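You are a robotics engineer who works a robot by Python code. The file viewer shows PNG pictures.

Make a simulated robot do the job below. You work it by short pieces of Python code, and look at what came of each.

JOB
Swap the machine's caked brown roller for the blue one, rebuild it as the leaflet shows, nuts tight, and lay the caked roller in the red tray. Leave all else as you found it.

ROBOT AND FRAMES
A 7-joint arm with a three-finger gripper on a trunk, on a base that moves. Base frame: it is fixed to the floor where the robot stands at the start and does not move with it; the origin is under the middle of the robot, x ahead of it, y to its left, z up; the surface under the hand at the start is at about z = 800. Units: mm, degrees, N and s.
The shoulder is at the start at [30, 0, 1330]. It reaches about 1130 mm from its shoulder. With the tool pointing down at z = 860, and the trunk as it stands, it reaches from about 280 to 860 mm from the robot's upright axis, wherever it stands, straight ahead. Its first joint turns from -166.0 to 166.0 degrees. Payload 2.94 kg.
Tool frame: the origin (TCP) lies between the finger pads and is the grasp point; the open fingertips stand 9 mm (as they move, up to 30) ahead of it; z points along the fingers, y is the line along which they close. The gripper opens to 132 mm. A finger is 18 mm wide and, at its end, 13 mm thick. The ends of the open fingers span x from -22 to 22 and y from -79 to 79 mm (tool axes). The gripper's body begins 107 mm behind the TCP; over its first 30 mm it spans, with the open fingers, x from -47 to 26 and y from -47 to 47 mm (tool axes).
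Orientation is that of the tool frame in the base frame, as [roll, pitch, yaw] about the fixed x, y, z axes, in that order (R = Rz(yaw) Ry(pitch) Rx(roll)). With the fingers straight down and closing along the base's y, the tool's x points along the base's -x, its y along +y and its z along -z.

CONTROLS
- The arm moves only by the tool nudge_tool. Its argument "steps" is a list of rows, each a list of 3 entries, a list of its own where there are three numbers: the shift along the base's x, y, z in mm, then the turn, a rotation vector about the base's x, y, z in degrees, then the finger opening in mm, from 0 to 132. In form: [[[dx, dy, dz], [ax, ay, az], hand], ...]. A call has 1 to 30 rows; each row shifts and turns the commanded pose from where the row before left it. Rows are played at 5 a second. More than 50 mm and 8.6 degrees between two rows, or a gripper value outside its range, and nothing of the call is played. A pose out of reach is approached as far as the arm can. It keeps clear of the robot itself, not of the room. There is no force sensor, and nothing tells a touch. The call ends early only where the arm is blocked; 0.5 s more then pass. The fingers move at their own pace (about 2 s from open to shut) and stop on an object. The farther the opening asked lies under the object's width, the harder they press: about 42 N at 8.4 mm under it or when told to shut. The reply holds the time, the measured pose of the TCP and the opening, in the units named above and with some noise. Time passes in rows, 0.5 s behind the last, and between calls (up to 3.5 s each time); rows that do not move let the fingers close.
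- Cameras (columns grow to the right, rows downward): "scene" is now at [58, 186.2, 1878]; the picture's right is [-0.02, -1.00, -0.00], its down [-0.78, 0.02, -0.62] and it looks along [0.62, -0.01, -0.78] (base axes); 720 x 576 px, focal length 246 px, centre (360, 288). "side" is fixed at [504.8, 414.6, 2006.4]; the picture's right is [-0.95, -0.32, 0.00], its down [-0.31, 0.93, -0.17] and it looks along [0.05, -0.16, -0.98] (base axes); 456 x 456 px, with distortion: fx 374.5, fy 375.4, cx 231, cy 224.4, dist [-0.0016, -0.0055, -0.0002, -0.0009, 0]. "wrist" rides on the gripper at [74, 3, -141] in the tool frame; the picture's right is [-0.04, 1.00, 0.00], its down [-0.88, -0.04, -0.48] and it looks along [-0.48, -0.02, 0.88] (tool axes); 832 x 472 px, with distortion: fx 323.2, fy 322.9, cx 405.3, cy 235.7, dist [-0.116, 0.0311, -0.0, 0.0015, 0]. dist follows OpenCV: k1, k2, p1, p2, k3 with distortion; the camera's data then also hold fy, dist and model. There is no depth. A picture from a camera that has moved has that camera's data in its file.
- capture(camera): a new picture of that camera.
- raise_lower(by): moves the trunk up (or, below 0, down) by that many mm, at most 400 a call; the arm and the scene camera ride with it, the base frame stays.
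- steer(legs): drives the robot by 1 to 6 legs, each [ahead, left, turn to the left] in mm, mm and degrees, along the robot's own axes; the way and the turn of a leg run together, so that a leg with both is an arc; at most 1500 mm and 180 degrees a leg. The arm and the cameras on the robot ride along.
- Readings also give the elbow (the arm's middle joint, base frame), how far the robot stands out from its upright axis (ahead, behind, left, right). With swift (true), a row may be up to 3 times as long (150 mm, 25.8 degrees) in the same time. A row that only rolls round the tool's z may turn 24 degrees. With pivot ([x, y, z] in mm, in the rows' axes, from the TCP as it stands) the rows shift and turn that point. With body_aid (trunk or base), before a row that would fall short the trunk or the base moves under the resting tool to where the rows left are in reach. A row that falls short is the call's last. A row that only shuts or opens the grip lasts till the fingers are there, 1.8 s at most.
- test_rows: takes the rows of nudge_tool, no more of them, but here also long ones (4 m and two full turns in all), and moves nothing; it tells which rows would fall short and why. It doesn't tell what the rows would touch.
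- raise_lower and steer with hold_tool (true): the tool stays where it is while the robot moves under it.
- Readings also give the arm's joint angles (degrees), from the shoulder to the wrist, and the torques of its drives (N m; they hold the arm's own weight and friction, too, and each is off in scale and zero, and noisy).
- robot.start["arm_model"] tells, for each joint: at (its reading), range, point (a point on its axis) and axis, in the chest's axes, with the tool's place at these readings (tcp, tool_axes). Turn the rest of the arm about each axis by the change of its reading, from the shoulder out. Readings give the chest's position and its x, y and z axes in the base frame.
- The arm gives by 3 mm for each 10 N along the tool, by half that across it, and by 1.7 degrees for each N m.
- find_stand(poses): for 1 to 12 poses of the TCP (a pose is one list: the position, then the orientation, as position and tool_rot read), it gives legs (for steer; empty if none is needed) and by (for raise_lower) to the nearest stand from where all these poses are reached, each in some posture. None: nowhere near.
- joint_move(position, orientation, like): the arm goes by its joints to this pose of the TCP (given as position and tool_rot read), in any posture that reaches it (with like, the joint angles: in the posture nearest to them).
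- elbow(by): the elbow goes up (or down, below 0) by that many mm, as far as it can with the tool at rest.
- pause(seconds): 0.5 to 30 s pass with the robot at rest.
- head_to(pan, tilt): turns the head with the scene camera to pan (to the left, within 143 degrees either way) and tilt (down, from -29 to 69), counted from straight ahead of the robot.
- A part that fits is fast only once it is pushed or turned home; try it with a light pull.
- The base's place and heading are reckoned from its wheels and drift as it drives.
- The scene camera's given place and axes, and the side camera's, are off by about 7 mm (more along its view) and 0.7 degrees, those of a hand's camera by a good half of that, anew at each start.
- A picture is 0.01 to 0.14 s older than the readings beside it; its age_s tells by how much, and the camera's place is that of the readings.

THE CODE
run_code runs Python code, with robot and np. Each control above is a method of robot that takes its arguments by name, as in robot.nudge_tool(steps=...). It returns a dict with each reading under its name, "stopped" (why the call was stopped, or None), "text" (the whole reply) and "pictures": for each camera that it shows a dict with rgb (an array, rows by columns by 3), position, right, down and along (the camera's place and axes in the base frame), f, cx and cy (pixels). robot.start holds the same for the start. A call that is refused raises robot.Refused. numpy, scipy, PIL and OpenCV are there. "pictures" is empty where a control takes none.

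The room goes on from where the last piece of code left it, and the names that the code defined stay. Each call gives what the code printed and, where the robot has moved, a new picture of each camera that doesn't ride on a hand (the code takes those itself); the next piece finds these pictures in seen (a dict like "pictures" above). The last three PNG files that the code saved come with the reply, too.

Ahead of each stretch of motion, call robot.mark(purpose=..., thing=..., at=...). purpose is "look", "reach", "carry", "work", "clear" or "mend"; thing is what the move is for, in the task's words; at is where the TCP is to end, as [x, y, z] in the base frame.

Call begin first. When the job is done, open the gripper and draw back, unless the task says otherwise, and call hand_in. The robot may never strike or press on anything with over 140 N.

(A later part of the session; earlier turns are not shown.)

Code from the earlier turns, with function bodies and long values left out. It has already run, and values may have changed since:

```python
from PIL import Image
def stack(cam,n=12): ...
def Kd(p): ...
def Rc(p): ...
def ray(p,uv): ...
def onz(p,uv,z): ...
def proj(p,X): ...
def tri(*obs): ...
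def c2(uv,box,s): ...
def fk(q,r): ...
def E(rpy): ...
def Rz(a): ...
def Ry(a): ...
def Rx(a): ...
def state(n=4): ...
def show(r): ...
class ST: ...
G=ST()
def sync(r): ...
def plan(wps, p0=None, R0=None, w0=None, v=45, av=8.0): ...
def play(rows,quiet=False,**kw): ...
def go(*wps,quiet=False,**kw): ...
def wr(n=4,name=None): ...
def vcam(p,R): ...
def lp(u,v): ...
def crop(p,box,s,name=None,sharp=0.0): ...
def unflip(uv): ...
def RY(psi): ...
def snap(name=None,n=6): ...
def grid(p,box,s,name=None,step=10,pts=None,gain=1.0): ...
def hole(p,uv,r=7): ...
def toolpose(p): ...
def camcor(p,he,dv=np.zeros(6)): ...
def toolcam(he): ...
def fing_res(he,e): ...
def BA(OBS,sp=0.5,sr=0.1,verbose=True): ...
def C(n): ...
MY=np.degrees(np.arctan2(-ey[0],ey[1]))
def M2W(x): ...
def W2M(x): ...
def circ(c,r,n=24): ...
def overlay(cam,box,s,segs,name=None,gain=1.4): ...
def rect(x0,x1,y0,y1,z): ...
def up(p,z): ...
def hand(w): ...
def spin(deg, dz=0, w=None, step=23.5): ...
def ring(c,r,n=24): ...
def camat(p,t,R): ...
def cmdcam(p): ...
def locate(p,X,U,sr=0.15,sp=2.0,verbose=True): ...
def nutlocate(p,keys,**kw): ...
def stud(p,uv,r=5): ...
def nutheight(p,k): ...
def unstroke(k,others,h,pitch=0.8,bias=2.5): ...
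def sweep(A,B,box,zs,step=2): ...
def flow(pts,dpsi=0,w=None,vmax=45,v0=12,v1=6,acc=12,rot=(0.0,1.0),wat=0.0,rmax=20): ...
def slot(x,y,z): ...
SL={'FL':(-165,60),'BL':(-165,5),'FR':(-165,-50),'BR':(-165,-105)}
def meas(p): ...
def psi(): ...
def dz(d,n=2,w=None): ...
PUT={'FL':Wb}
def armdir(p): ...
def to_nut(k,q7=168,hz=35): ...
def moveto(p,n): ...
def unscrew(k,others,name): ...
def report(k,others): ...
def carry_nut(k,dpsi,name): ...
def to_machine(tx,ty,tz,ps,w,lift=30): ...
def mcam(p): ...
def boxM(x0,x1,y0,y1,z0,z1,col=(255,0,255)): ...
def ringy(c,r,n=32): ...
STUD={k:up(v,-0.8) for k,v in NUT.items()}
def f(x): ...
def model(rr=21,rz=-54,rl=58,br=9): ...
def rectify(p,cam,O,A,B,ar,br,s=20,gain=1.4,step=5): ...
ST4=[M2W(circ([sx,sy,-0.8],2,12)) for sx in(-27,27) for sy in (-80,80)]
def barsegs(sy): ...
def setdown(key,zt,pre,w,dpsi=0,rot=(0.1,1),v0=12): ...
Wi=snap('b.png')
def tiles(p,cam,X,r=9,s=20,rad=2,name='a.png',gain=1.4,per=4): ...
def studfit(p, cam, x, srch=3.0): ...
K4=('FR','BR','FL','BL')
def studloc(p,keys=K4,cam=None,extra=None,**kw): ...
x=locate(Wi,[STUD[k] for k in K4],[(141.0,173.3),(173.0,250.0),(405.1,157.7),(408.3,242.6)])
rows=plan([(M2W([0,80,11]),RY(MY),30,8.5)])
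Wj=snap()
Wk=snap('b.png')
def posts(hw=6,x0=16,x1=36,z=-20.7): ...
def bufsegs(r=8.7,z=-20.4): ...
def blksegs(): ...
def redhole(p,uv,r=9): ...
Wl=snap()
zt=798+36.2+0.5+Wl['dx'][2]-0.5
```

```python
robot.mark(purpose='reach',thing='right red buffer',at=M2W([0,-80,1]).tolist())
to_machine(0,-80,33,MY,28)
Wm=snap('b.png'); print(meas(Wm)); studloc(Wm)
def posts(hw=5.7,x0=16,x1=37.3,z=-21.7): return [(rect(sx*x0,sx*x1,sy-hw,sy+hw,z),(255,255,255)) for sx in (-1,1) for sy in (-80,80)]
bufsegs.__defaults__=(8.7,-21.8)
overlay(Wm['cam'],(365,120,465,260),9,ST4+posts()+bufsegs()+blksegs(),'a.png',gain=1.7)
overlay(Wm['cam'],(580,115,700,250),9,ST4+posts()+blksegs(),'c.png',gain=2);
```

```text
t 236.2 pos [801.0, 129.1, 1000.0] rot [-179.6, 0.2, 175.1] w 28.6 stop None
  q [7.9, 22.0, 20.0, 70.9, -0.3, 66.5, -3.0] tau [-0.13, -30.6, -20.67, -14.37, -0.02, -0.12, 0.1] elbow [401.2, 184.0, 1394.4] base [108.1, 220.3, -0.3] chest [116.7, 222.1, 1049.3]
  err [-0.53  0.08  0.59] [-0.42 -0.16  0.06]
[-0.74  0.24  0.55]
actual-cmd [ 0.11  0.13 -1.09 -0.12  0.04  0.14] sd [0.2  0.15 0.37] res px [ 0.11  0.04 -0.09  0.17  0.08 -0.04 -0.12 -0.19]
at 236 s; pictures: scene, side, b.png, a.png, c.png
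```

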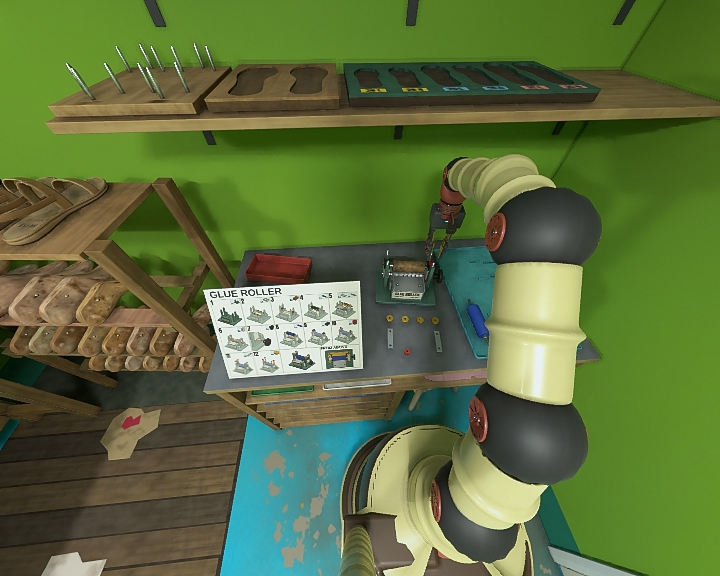

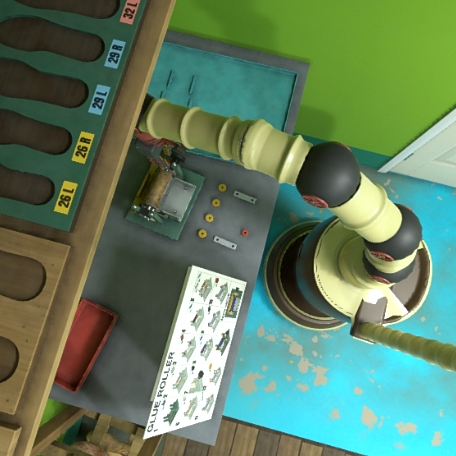

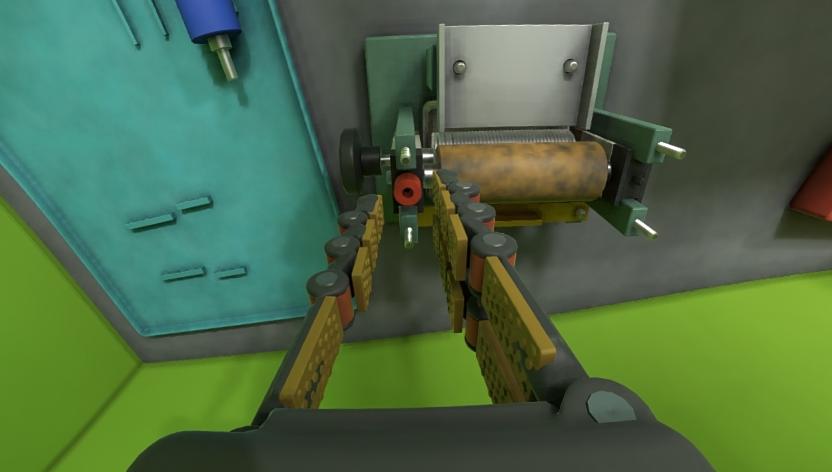

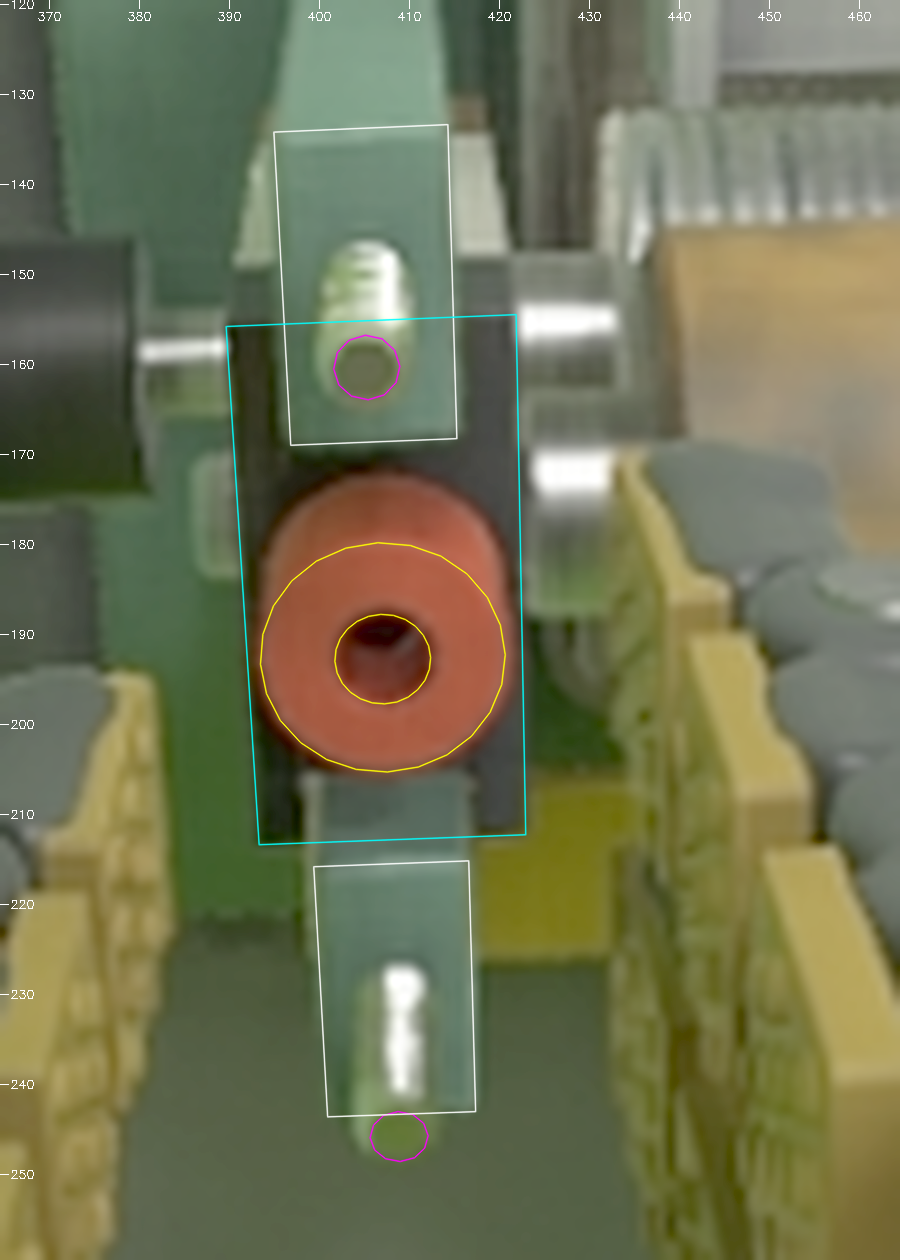

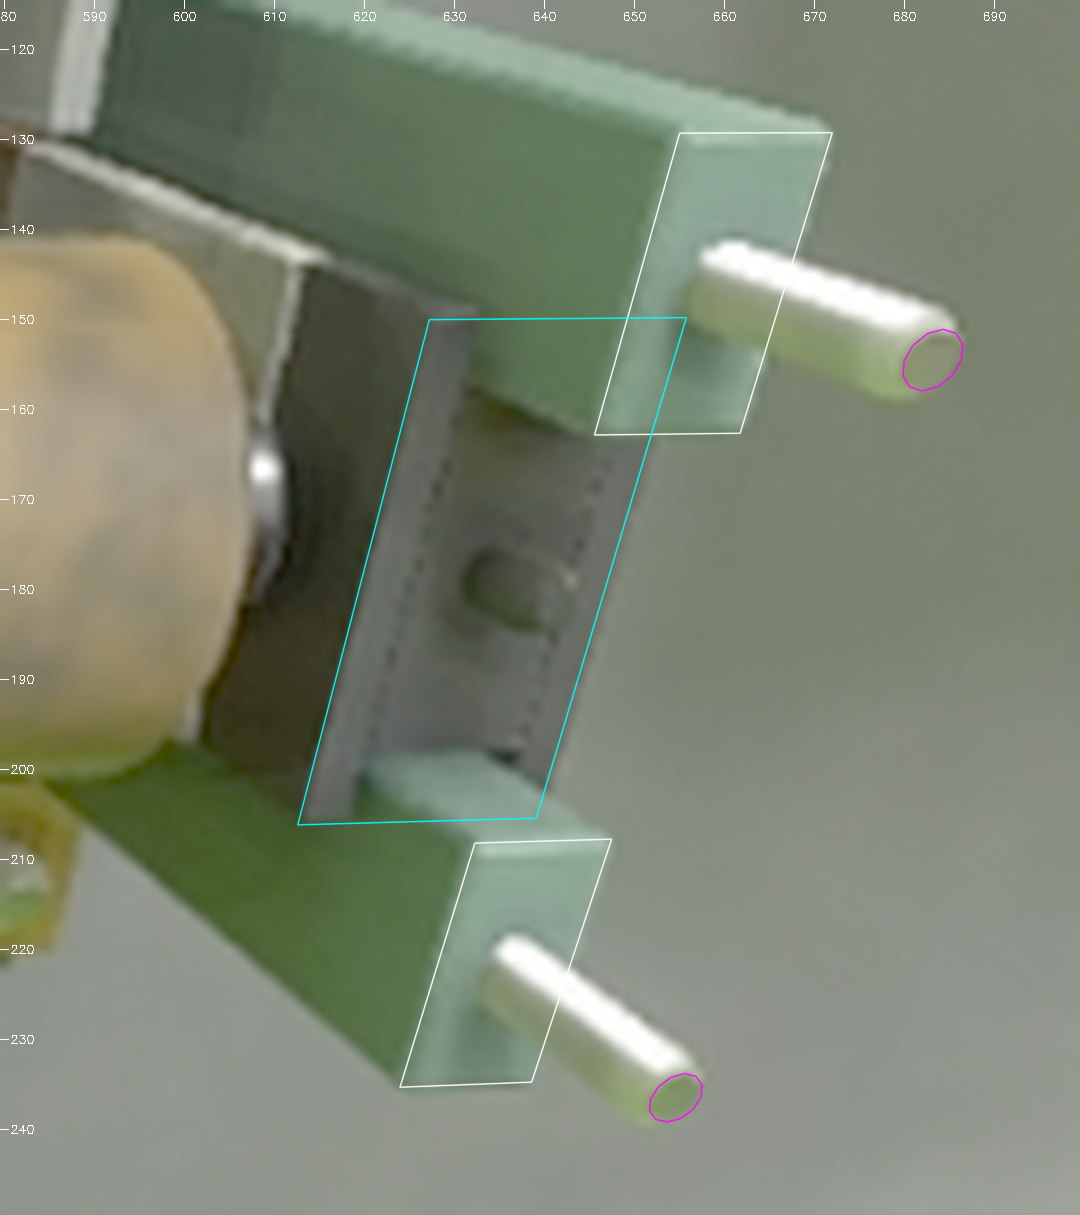

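```python
G.p=G.p+Wm['dx'][:3]*[1,1,.5]
play(plan([(M2W([0,-80.2,0.5]),None,28,8.5)])+hand(10),quiet=True)
Wn=snap(); print(meas(Wn),G.r['gripper_width']); studloc(Wn)
assert 13<G.r['gripper_width']<19
robot.mark(purpose='carry',thing='right red buffer',at=slot(*SL['bufR'],834).tolist())
zt=797.5+36.2+0.5+Wn['dx'][2]-0.5; print(zt)
setdown('bufR',zt,[up(G.p,20),up(G.p,42),M2W([-30,-78,52]),slot(-130,-66,1000),slot(-250,-53,930)],28,v0=5)
Image.fromarray(np.hstack([grid(p,(365,160,455,270),6,gain=1.4) for p in (Wn,PUT['bufR0'],PUT['bufR'])])).save('a.png')
```

```text
[0.18 1.41 0.54] 16.4
actual-cmd [-0.18  0.53 -0.13 -0.23  0.19  0.26] sd [0.17 0.1  0.32] res px [ 0.32  0.3  -0.3   0.14  0.39 -0.29 -0.54 -0.2 ]
833.5702026800993
pre [1.45 0.3  0.71]
t 244.0 pos [514.3, 183.7, 834.7] rot [-179.6, 0.0, 175.1] w 28.3 stop None
  q [5.5, -8.6, 41.6, 115.7, -0.7, 31.1, -0.2] tau [0.15, -15.67, -15.4, -8.35, -0.03, 0.0, 0.04] elbow [260.7, 207.9, 1439.9] base [108.1, 220.3, -0.3] chest [113.7, 222.6, 1049.3]
  err [ 1.09 -0.45  1.13] [-0.4   0.03  0.06]
[1.5  0.01 0.46]
at 244 s; pictures: scene, side, a.png
```

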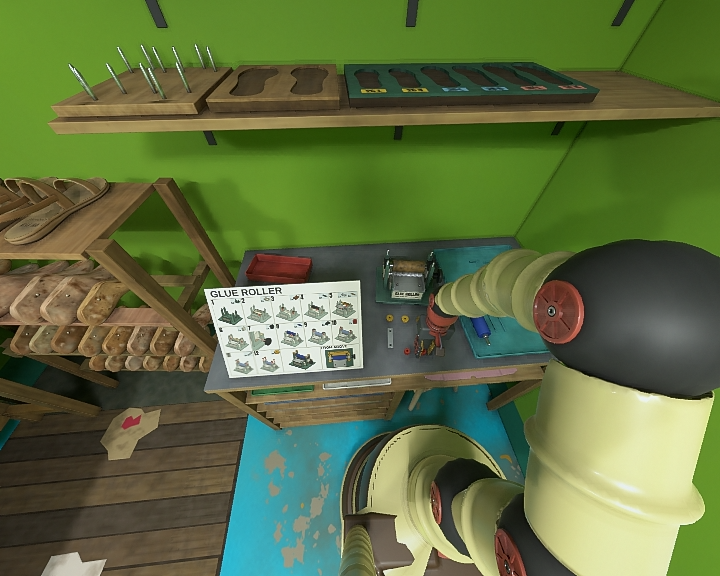

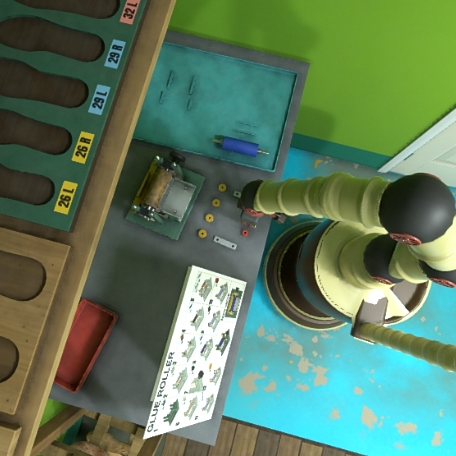

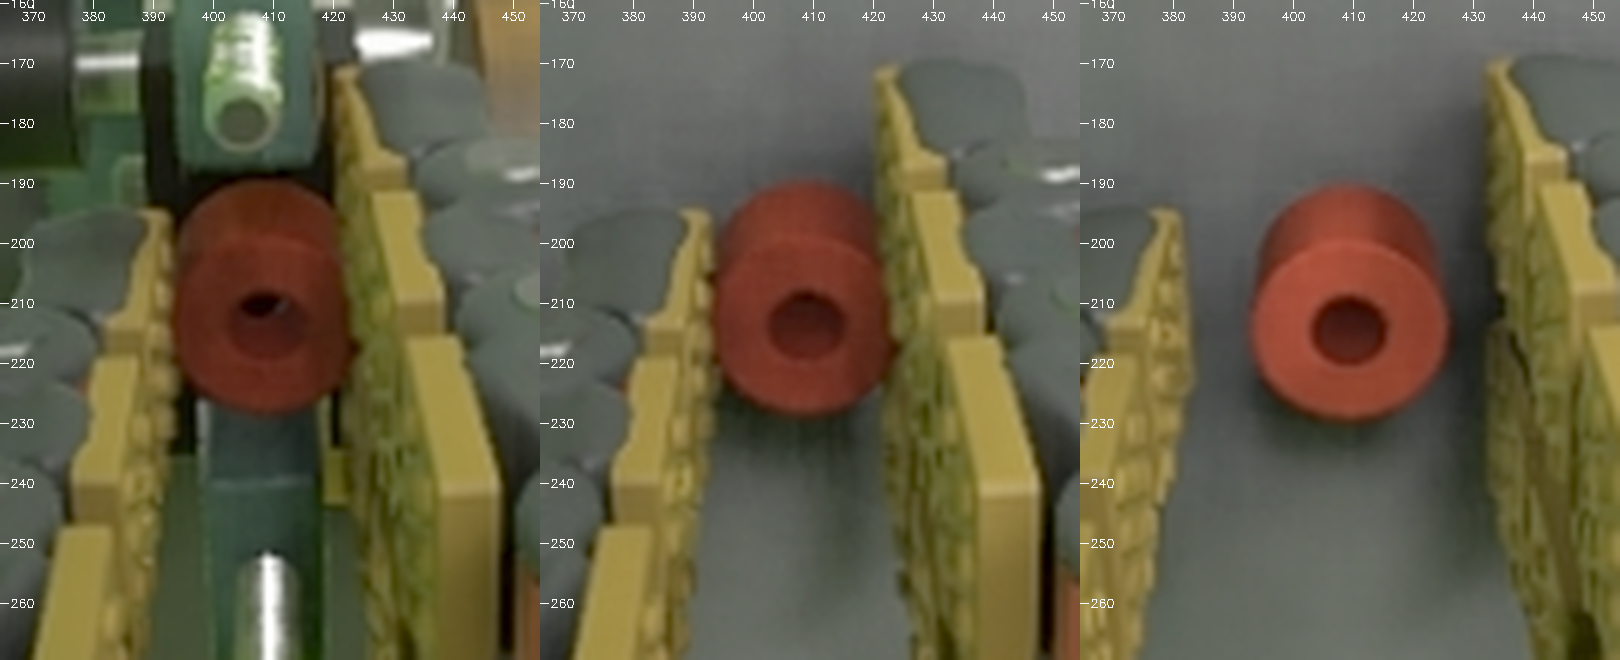

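```python
def to_low(tx,ty,tz,ps,w,lift=30):
    d=ps-psi(); m=W2M(G.p); T=M2W([tx,ty,tz])
    mid=lambda x,z: slot(x,m[1]+(ty-m[1])*min(1,(x-m[0])/(tx-m[0])*1.4),z)
    rows=flow([up(G.p,lift),mid(min(-145,m[0]+60),945),mid(-85,1004),slot(tx-25,ty,1010),M2W([tx,ty,30]),T],dpsi=d,rot=(0.08,.8),w=w,wat=0.25,v1=4)
    return play(rows)
robot.mark(purpose='reach',thing='left black block',at=M2W([0,80,-11]).tolist())
to_low(0,80.5,3,MY,24)
Wo=snap('b.png'); print(meas(Wo)); studloc(Wo)
posts.__defaults__=(5.95,16,37.3,-21.7)
def rollsegs(rl=57,rr=22,rz=-54): return [(ringy([0,s*rl,rz],rr),(255,0,255)) for s in(-1,1)]
overlay(Wo['cam'],(345,130,465,280),9,ST4+posts()+blksegs()+rollsegs(),'a.png',gain=1.8)
overlay(Wo['cam'],(95,140,235,290),8,ST4+posts()+blksegs()+rollsegs(),'c.png',gain=1.8);
```

```text
t 247.4 pos [817.4, 287.4, 971.3] rot [-179.7, 0.2, 175.2] w 24.4 stop None
  q [-5.9, 24.4, 20.7, 69.9, -0.4, 64.5, 10.8] tau [-0.4, -32.66, -21.13, -12.82, 0.11, -0.1, -0.02] elbow [416.3, 248.5, 1382.1] base [108.1, 220.3, -0.3] chest [116.2, 223.3, 1048.9]
  err [ 2.   -1.52  1.89] [-0.32 -0.17  0.16]
[ 0.59 -0.7   2.59]
actual-cmd [ 0.26  0.87  2.21 -0.21  0.08  0.1 ] sd [0.18 0.11 0.34] res px [-0.05  0.01 -0.1   0.11 -0.06  0.28  0.2  -0.42]
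at 247 s; pictures: scene, side, b.png, a.png, c.png
```

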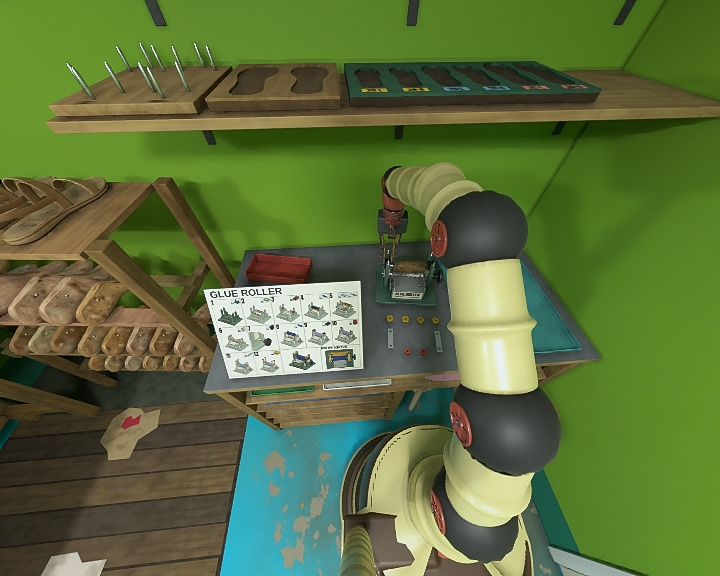

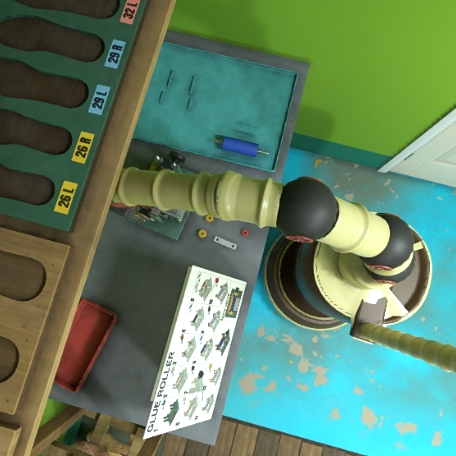

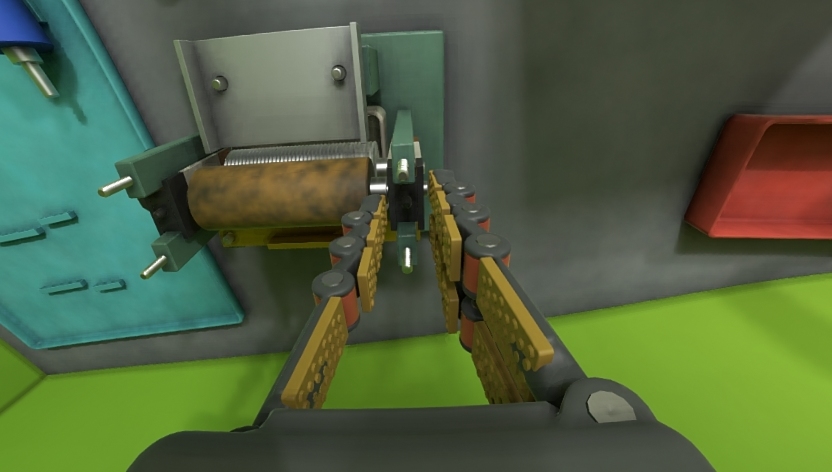

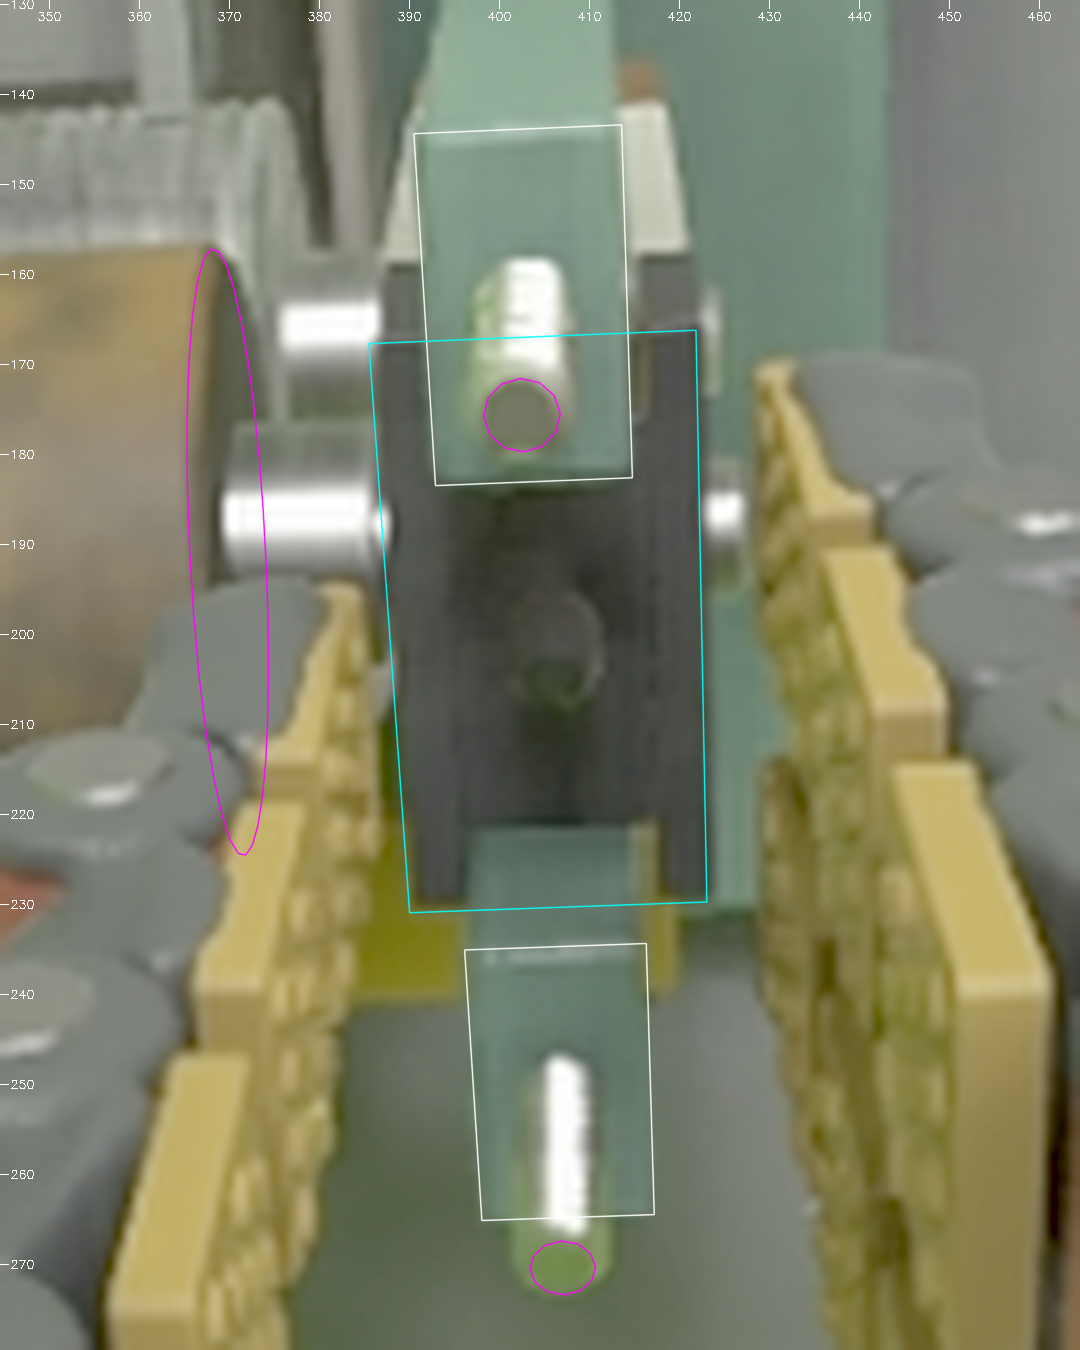

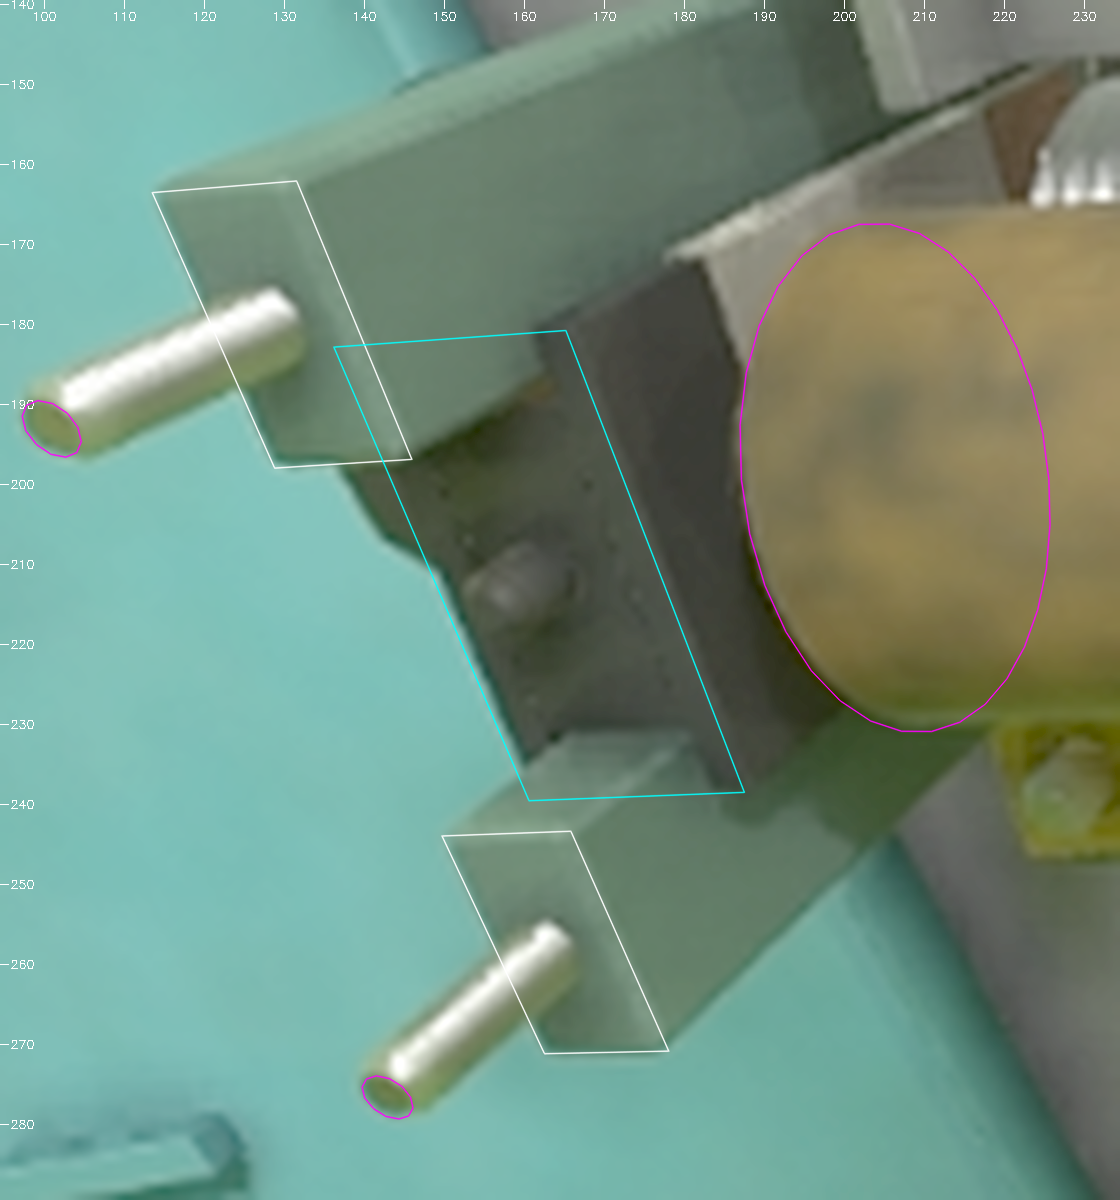

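```python
G.p=G.p+Wo['dx'][:3]
print(W2M(G.p))
play(moveto(M2W([0,82.2,1]),1)+[[[0,0,d],[0,0,0],24.0] for d in (-3,-3,-3,-2.5,-1.5)])
Wp=snap(); print(meas(Wp)); studloc(Wp); print(W2M(G.p+Wp['dx'][:3]))
overlay(Wp['cam'],(345,130,465,280),9,ST4+posts()+blksegs()+rollsegs(),'a.png',gain=1.8);
```

```text
[ 0.18 81.39  5.21]
t 248.7 pos [817.4, 289.3, 956.1] rot [-179.6, 0.3, 175.1] w 24.2 stop None
  q [-6.0, 25.1, 21.4, 70.1, -0.6, 63.0, 11.0] tau [0.56, -27.96, -17.27, -10.3, 0.05, -0.08, 0.11] elbow [422.7, 251.1, 1376.9] base [108.1, 220.3, -0.3] chest [114.4, 223.6, 1048.4]
  err [ 1.85 -1.31  1.69] [-0.42 -0.26  0.06]
[ 1.79 -0.92  1.77]
actual-cmd [ 0.49  0.23  2.14 -0.23  0.04  0.1 ] sd [0.18 0.11 0.32] res px [-0.06  0.16  0.05  0.15  0.5  -0.13 -0.58 -0.14]
[ 0.46 82.47 -9.86]
at 249 s; pictures: scene, side, a.png
```

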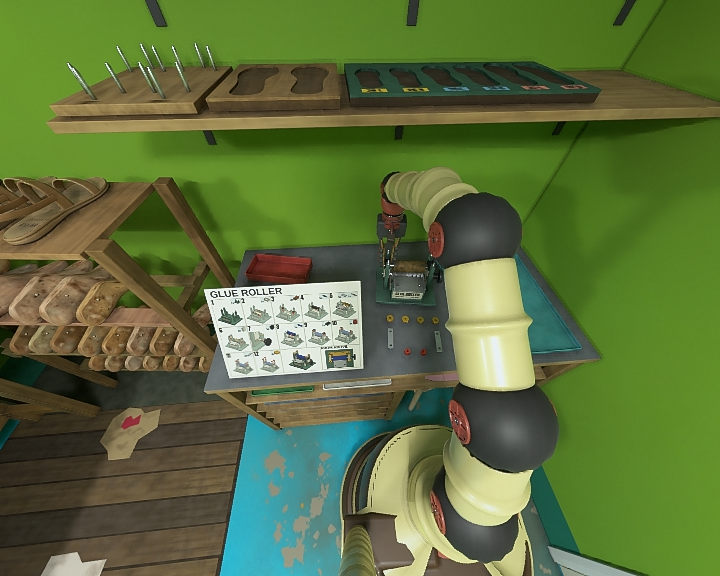

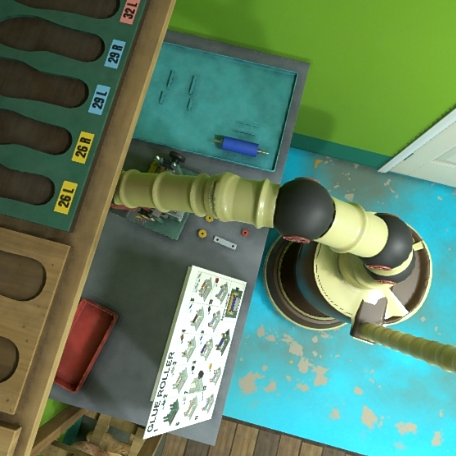

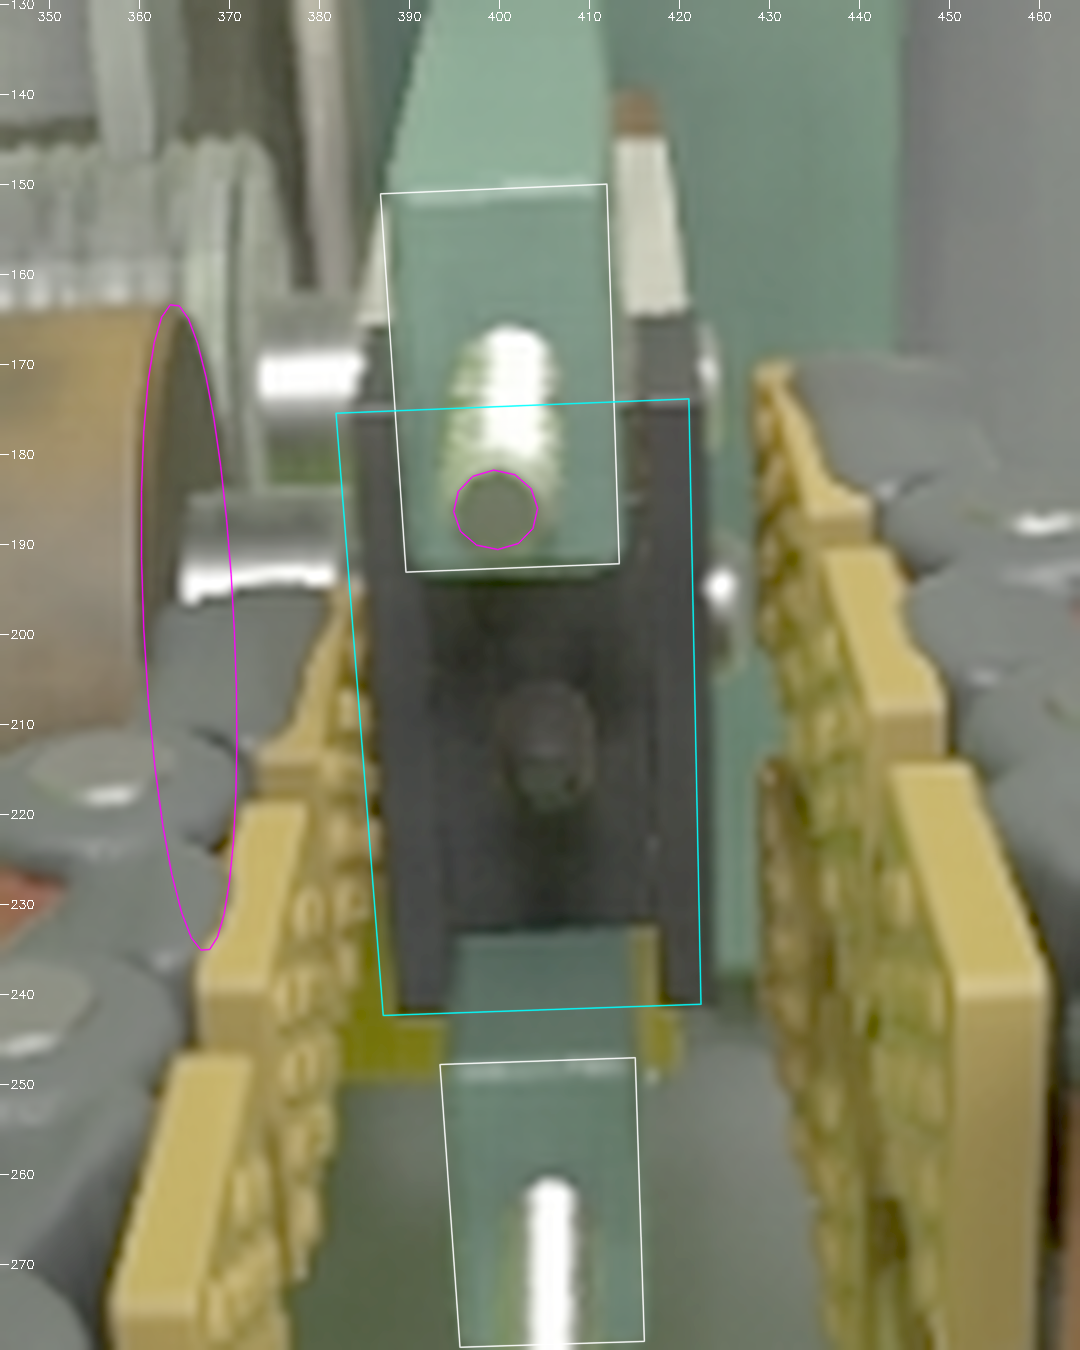

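```python
ey=Rz(MY).apply([0,1,0]); ex=Rz(MY).apply([1,0,0])
play([[(-0.9*ey).tolist(),[0,0,0],11.0],[(-1.0*ey).tolist(),[0,0,0],11.0]]+dz(0,2,11))
Wq=snap(); print(meas(Wq)); studloc(Wq); print(W2M(G.p+Wq['dx'][:3]))
overlay(Wq['cam'],(345,130,465,280),9,ST4+posts()+blksegs()+rollsegs(),'a.png',gain=1.8);
```

```text
t 250.5 pos [817.2, 288.5, 956.3] rot [-179.9, 0.3, 175.2] w 21.4 stop None
  q [-5.7, 24.9, 21.5, 70.3, -0.2, 62.7, 10.5] tau [1.88, -28.61, -17.42, -10.55, -0.36, 0.09, -0.04] elbow [424.5, 250.3, 1375.1] base [108.1, 220.3, -0.3] chest [114.4, 223.8, 1048.4]
  err [ 1.81 -0.22  1.89] [-0.13 -0.29  0.16]
[ 1.44 -0.12  1.79]
actual-cmd [ 0.36  0.14  1.11 -0.11 -0.01  0.12] sd [0.17 0.11 0.31] res px [ 0.04 -0.01 -0.06  0.14 -0.04  0.02  0.07 -0.13]
[  0.35  80.47 -10.89]
at 251 s; pictures: scene, side, a.png
```

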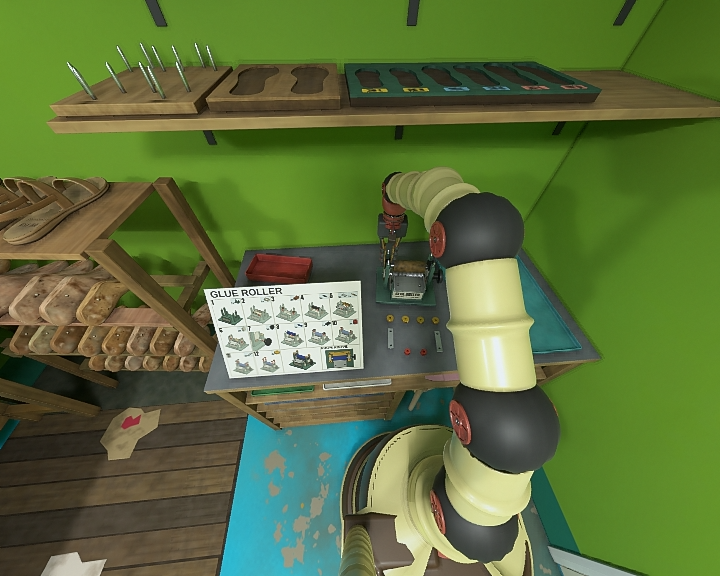

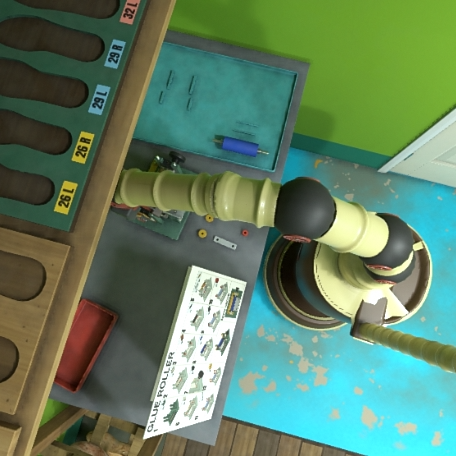

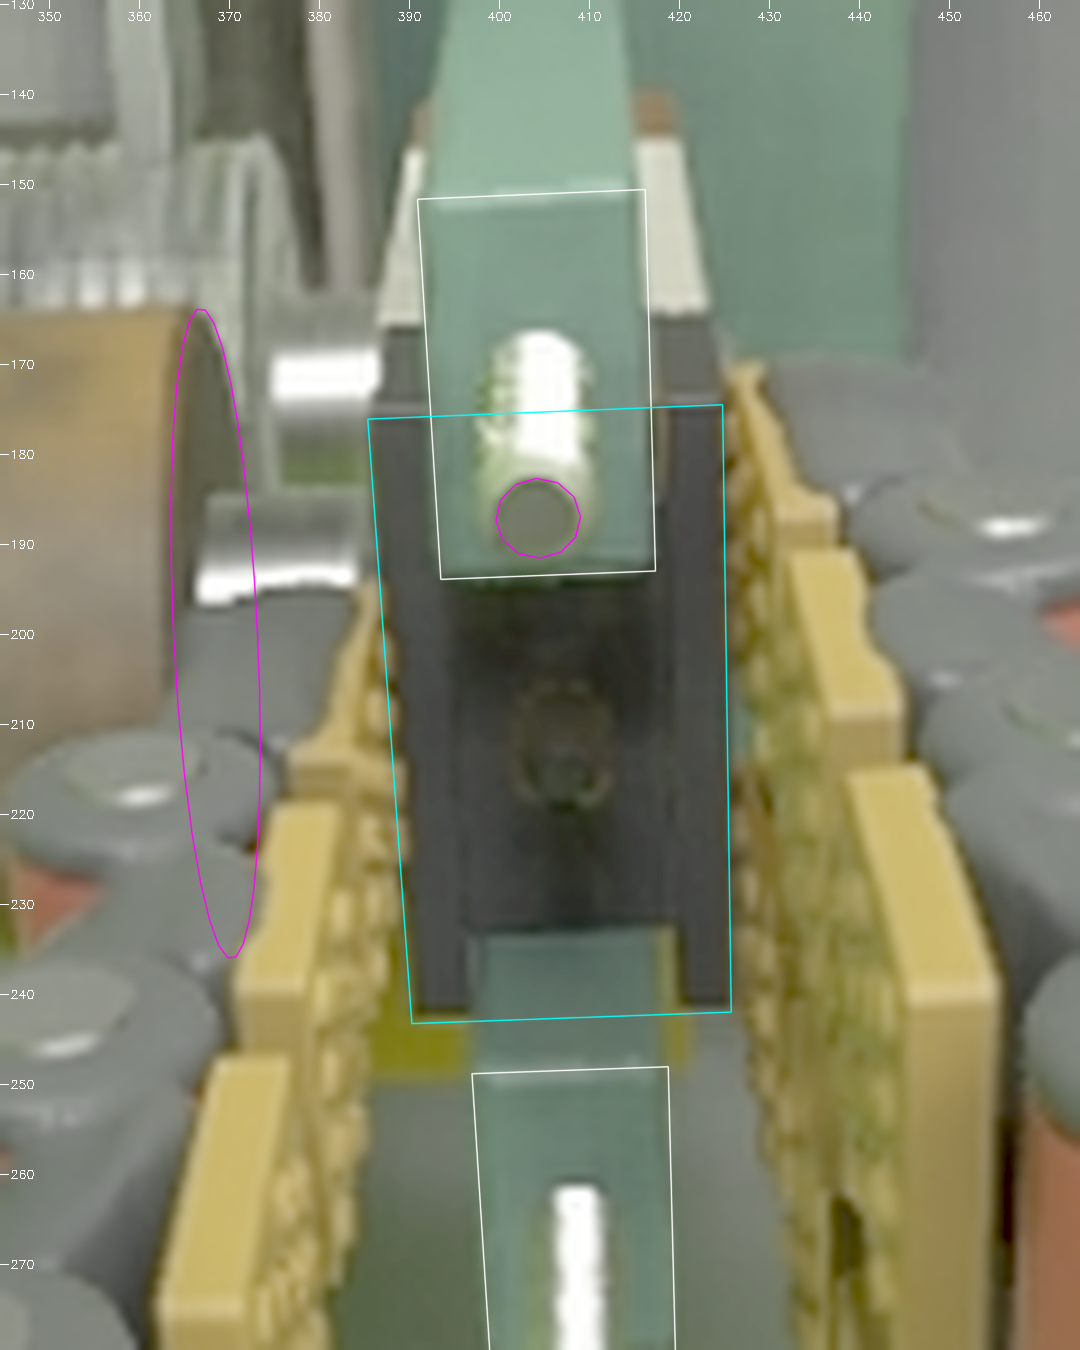

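```python
robot.mark(purpose='carry',thing='left black block',at=slot(*SL['blkL'],840).tolist())
play([[[0,0,d],[0,0,0],11.0] for d in (2,3,4,5,6)])
Wr=snap('b.png'); print(meas(Wr)); studloc(Wr); print(W2M(G.p+Wr['dx'][:3]))
overlay(Wr['cam'],(345,130,465,280),9,ST4+posts()+rollsegs(),'a.png',gain=1.8);
```

```text
t 251.9 pos [816.3, 286.8, 973.8] rot [-179.9, 0.4, 175.1] w 21.4 stop None
  q [-5.6, 24.3, 20.7, 70.0, -0.1, 64.4, 10.5] tau [0.82, -32.36, -21.18, -13.55, 0.0, 0.09, 0.1] elbow [418.6, 249.9, 1383.3] base [108.1, 220.2, -0.3] chest [114.8, 223.4, 1048.3]
  err [ 0.91 -1.92 -0.61] [-0.13 -0.39  0.06]
[ 0.4  -1.41 -1.21]
actual-cmd [ 0.14 -0.41 -1.6  -0.06  0.06  0.05] sd [0.18 0.11 0.34] res px [-0.12 -0.26  0.14  0.26 -0.17  0.3   0.19 -0.32]
[ 0.17 79.91  6.4 ]
at 252 s; pictures: scene, side, b.png, a.png
```

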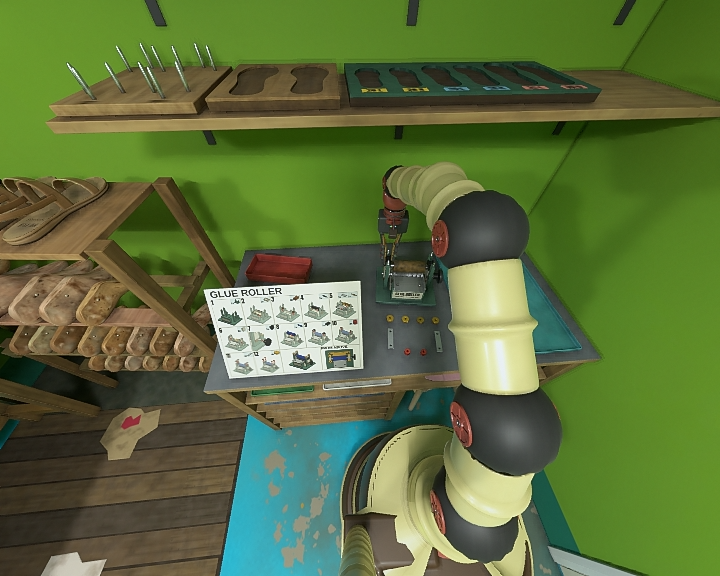

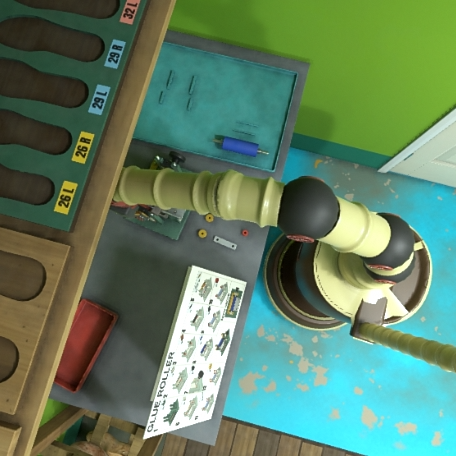

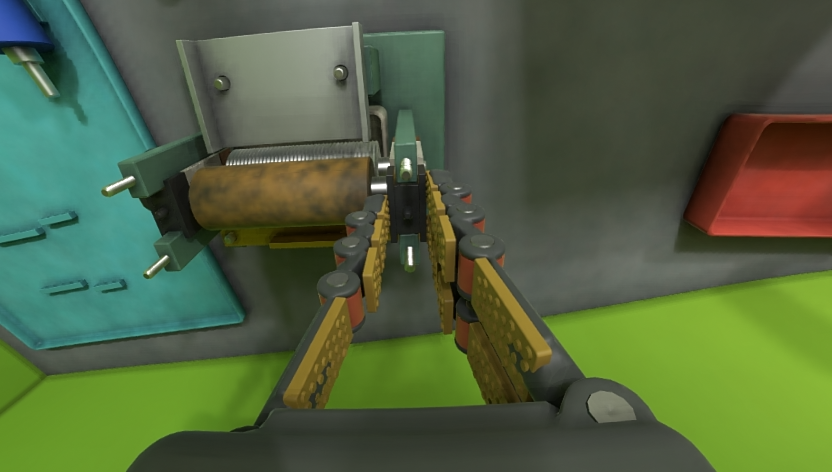

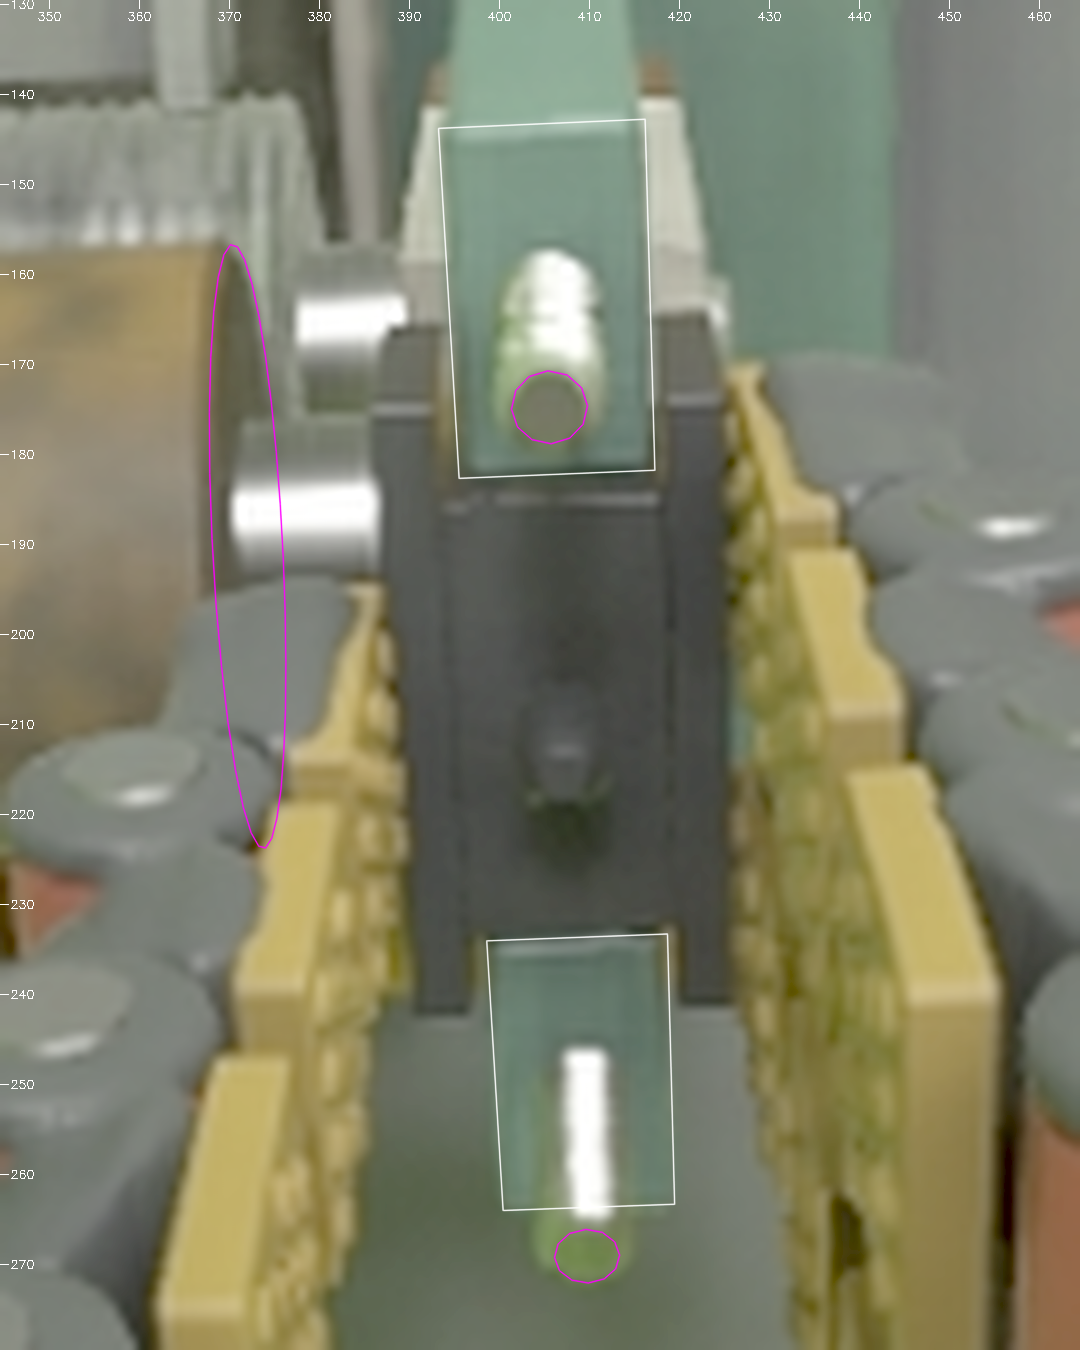

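```python
G.p=G.p+Wr['dx'][:3]*[0,0,.7]
setdown('blkL',839.8,[up(G.p,20),M2W([0,80.3,50]),M2W([-35,76,58]),slot(-125,48,1005),slot(-205,12,935)],32,v0=8)
Image.fromarray(np.hstack([grid(p,(365,150,455,260),8,gain=1.6) for p in (PUT['blkL0'],PUT['blkL'])])).save('c.png')
robot.mark(purpose='reach',thing='right black block',at=M2W([0,-80,-11]).tolist())
to_low(0,-81,3,MY,24)
Ws=snap('b.png'); print(meas(Ws)); studloc(Ws); print(W2M(G.p+Ws['dx'][:3]))
overlay(Ws['cam'],(365,130,485,280),9,ST4+posts()+blksegs()+rollsegs(),'a.png',gain=1.8);
```

```text
pre [ 0.35 -1.61 -2.82]
t 256.3 pos [574.5, 233.0, 841.3] rot [-179.8, 0.1, 175.2] w 31.5 stop None
  q [-1.7, -2.1, 39.2, 107.9, -0.4, 34.7, 6.7] tau [0.74, -19.27, -16.95, -9.03, -0.01, 0.03, -0.08] elbow [300.4, 224.5, 1426.7] base [108.1, 220.3, -0.3] chest [113.8, 222.3, 1049.0]
  err [-0.26 -1.02  1.5 ] [-0.21 -0.08  0.16]
[-1.01 -0.16  1.66]
t 259.4 pos [802.0, 125.7, 973.1] rot [-179.9, 0.3, 175.3] w 23.9 stop None
  q [8.1, 22.6, 21.5, 71.8, -0.1, 63.6, -3.3] tau [-0.99, -30.7, -20.86, -12.9, 0.04, -0.01, 0.12] elbow [410.2, 182.5, 1385.8] base [108.1, 220.3, -0.3] chest [116.5, 221.2, 1050.5]
  err [ 0.56 -2.32  3.69] [-0.12 -0.29  0.26]
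[ 0.57 -1.48  3.13]
actual-cmd [-0.05 -1.29  1.53 -0.   -0.07  0.16] sd [0.18 0.1  0.34] res px [-0.18 -0.02  0.17  0.04 -0.14  0.    0.2  -0.  ]
[  0.06 -82.29   4.53]
at 259 s; pictures: scene, side, c.png, b.png, a.png
```

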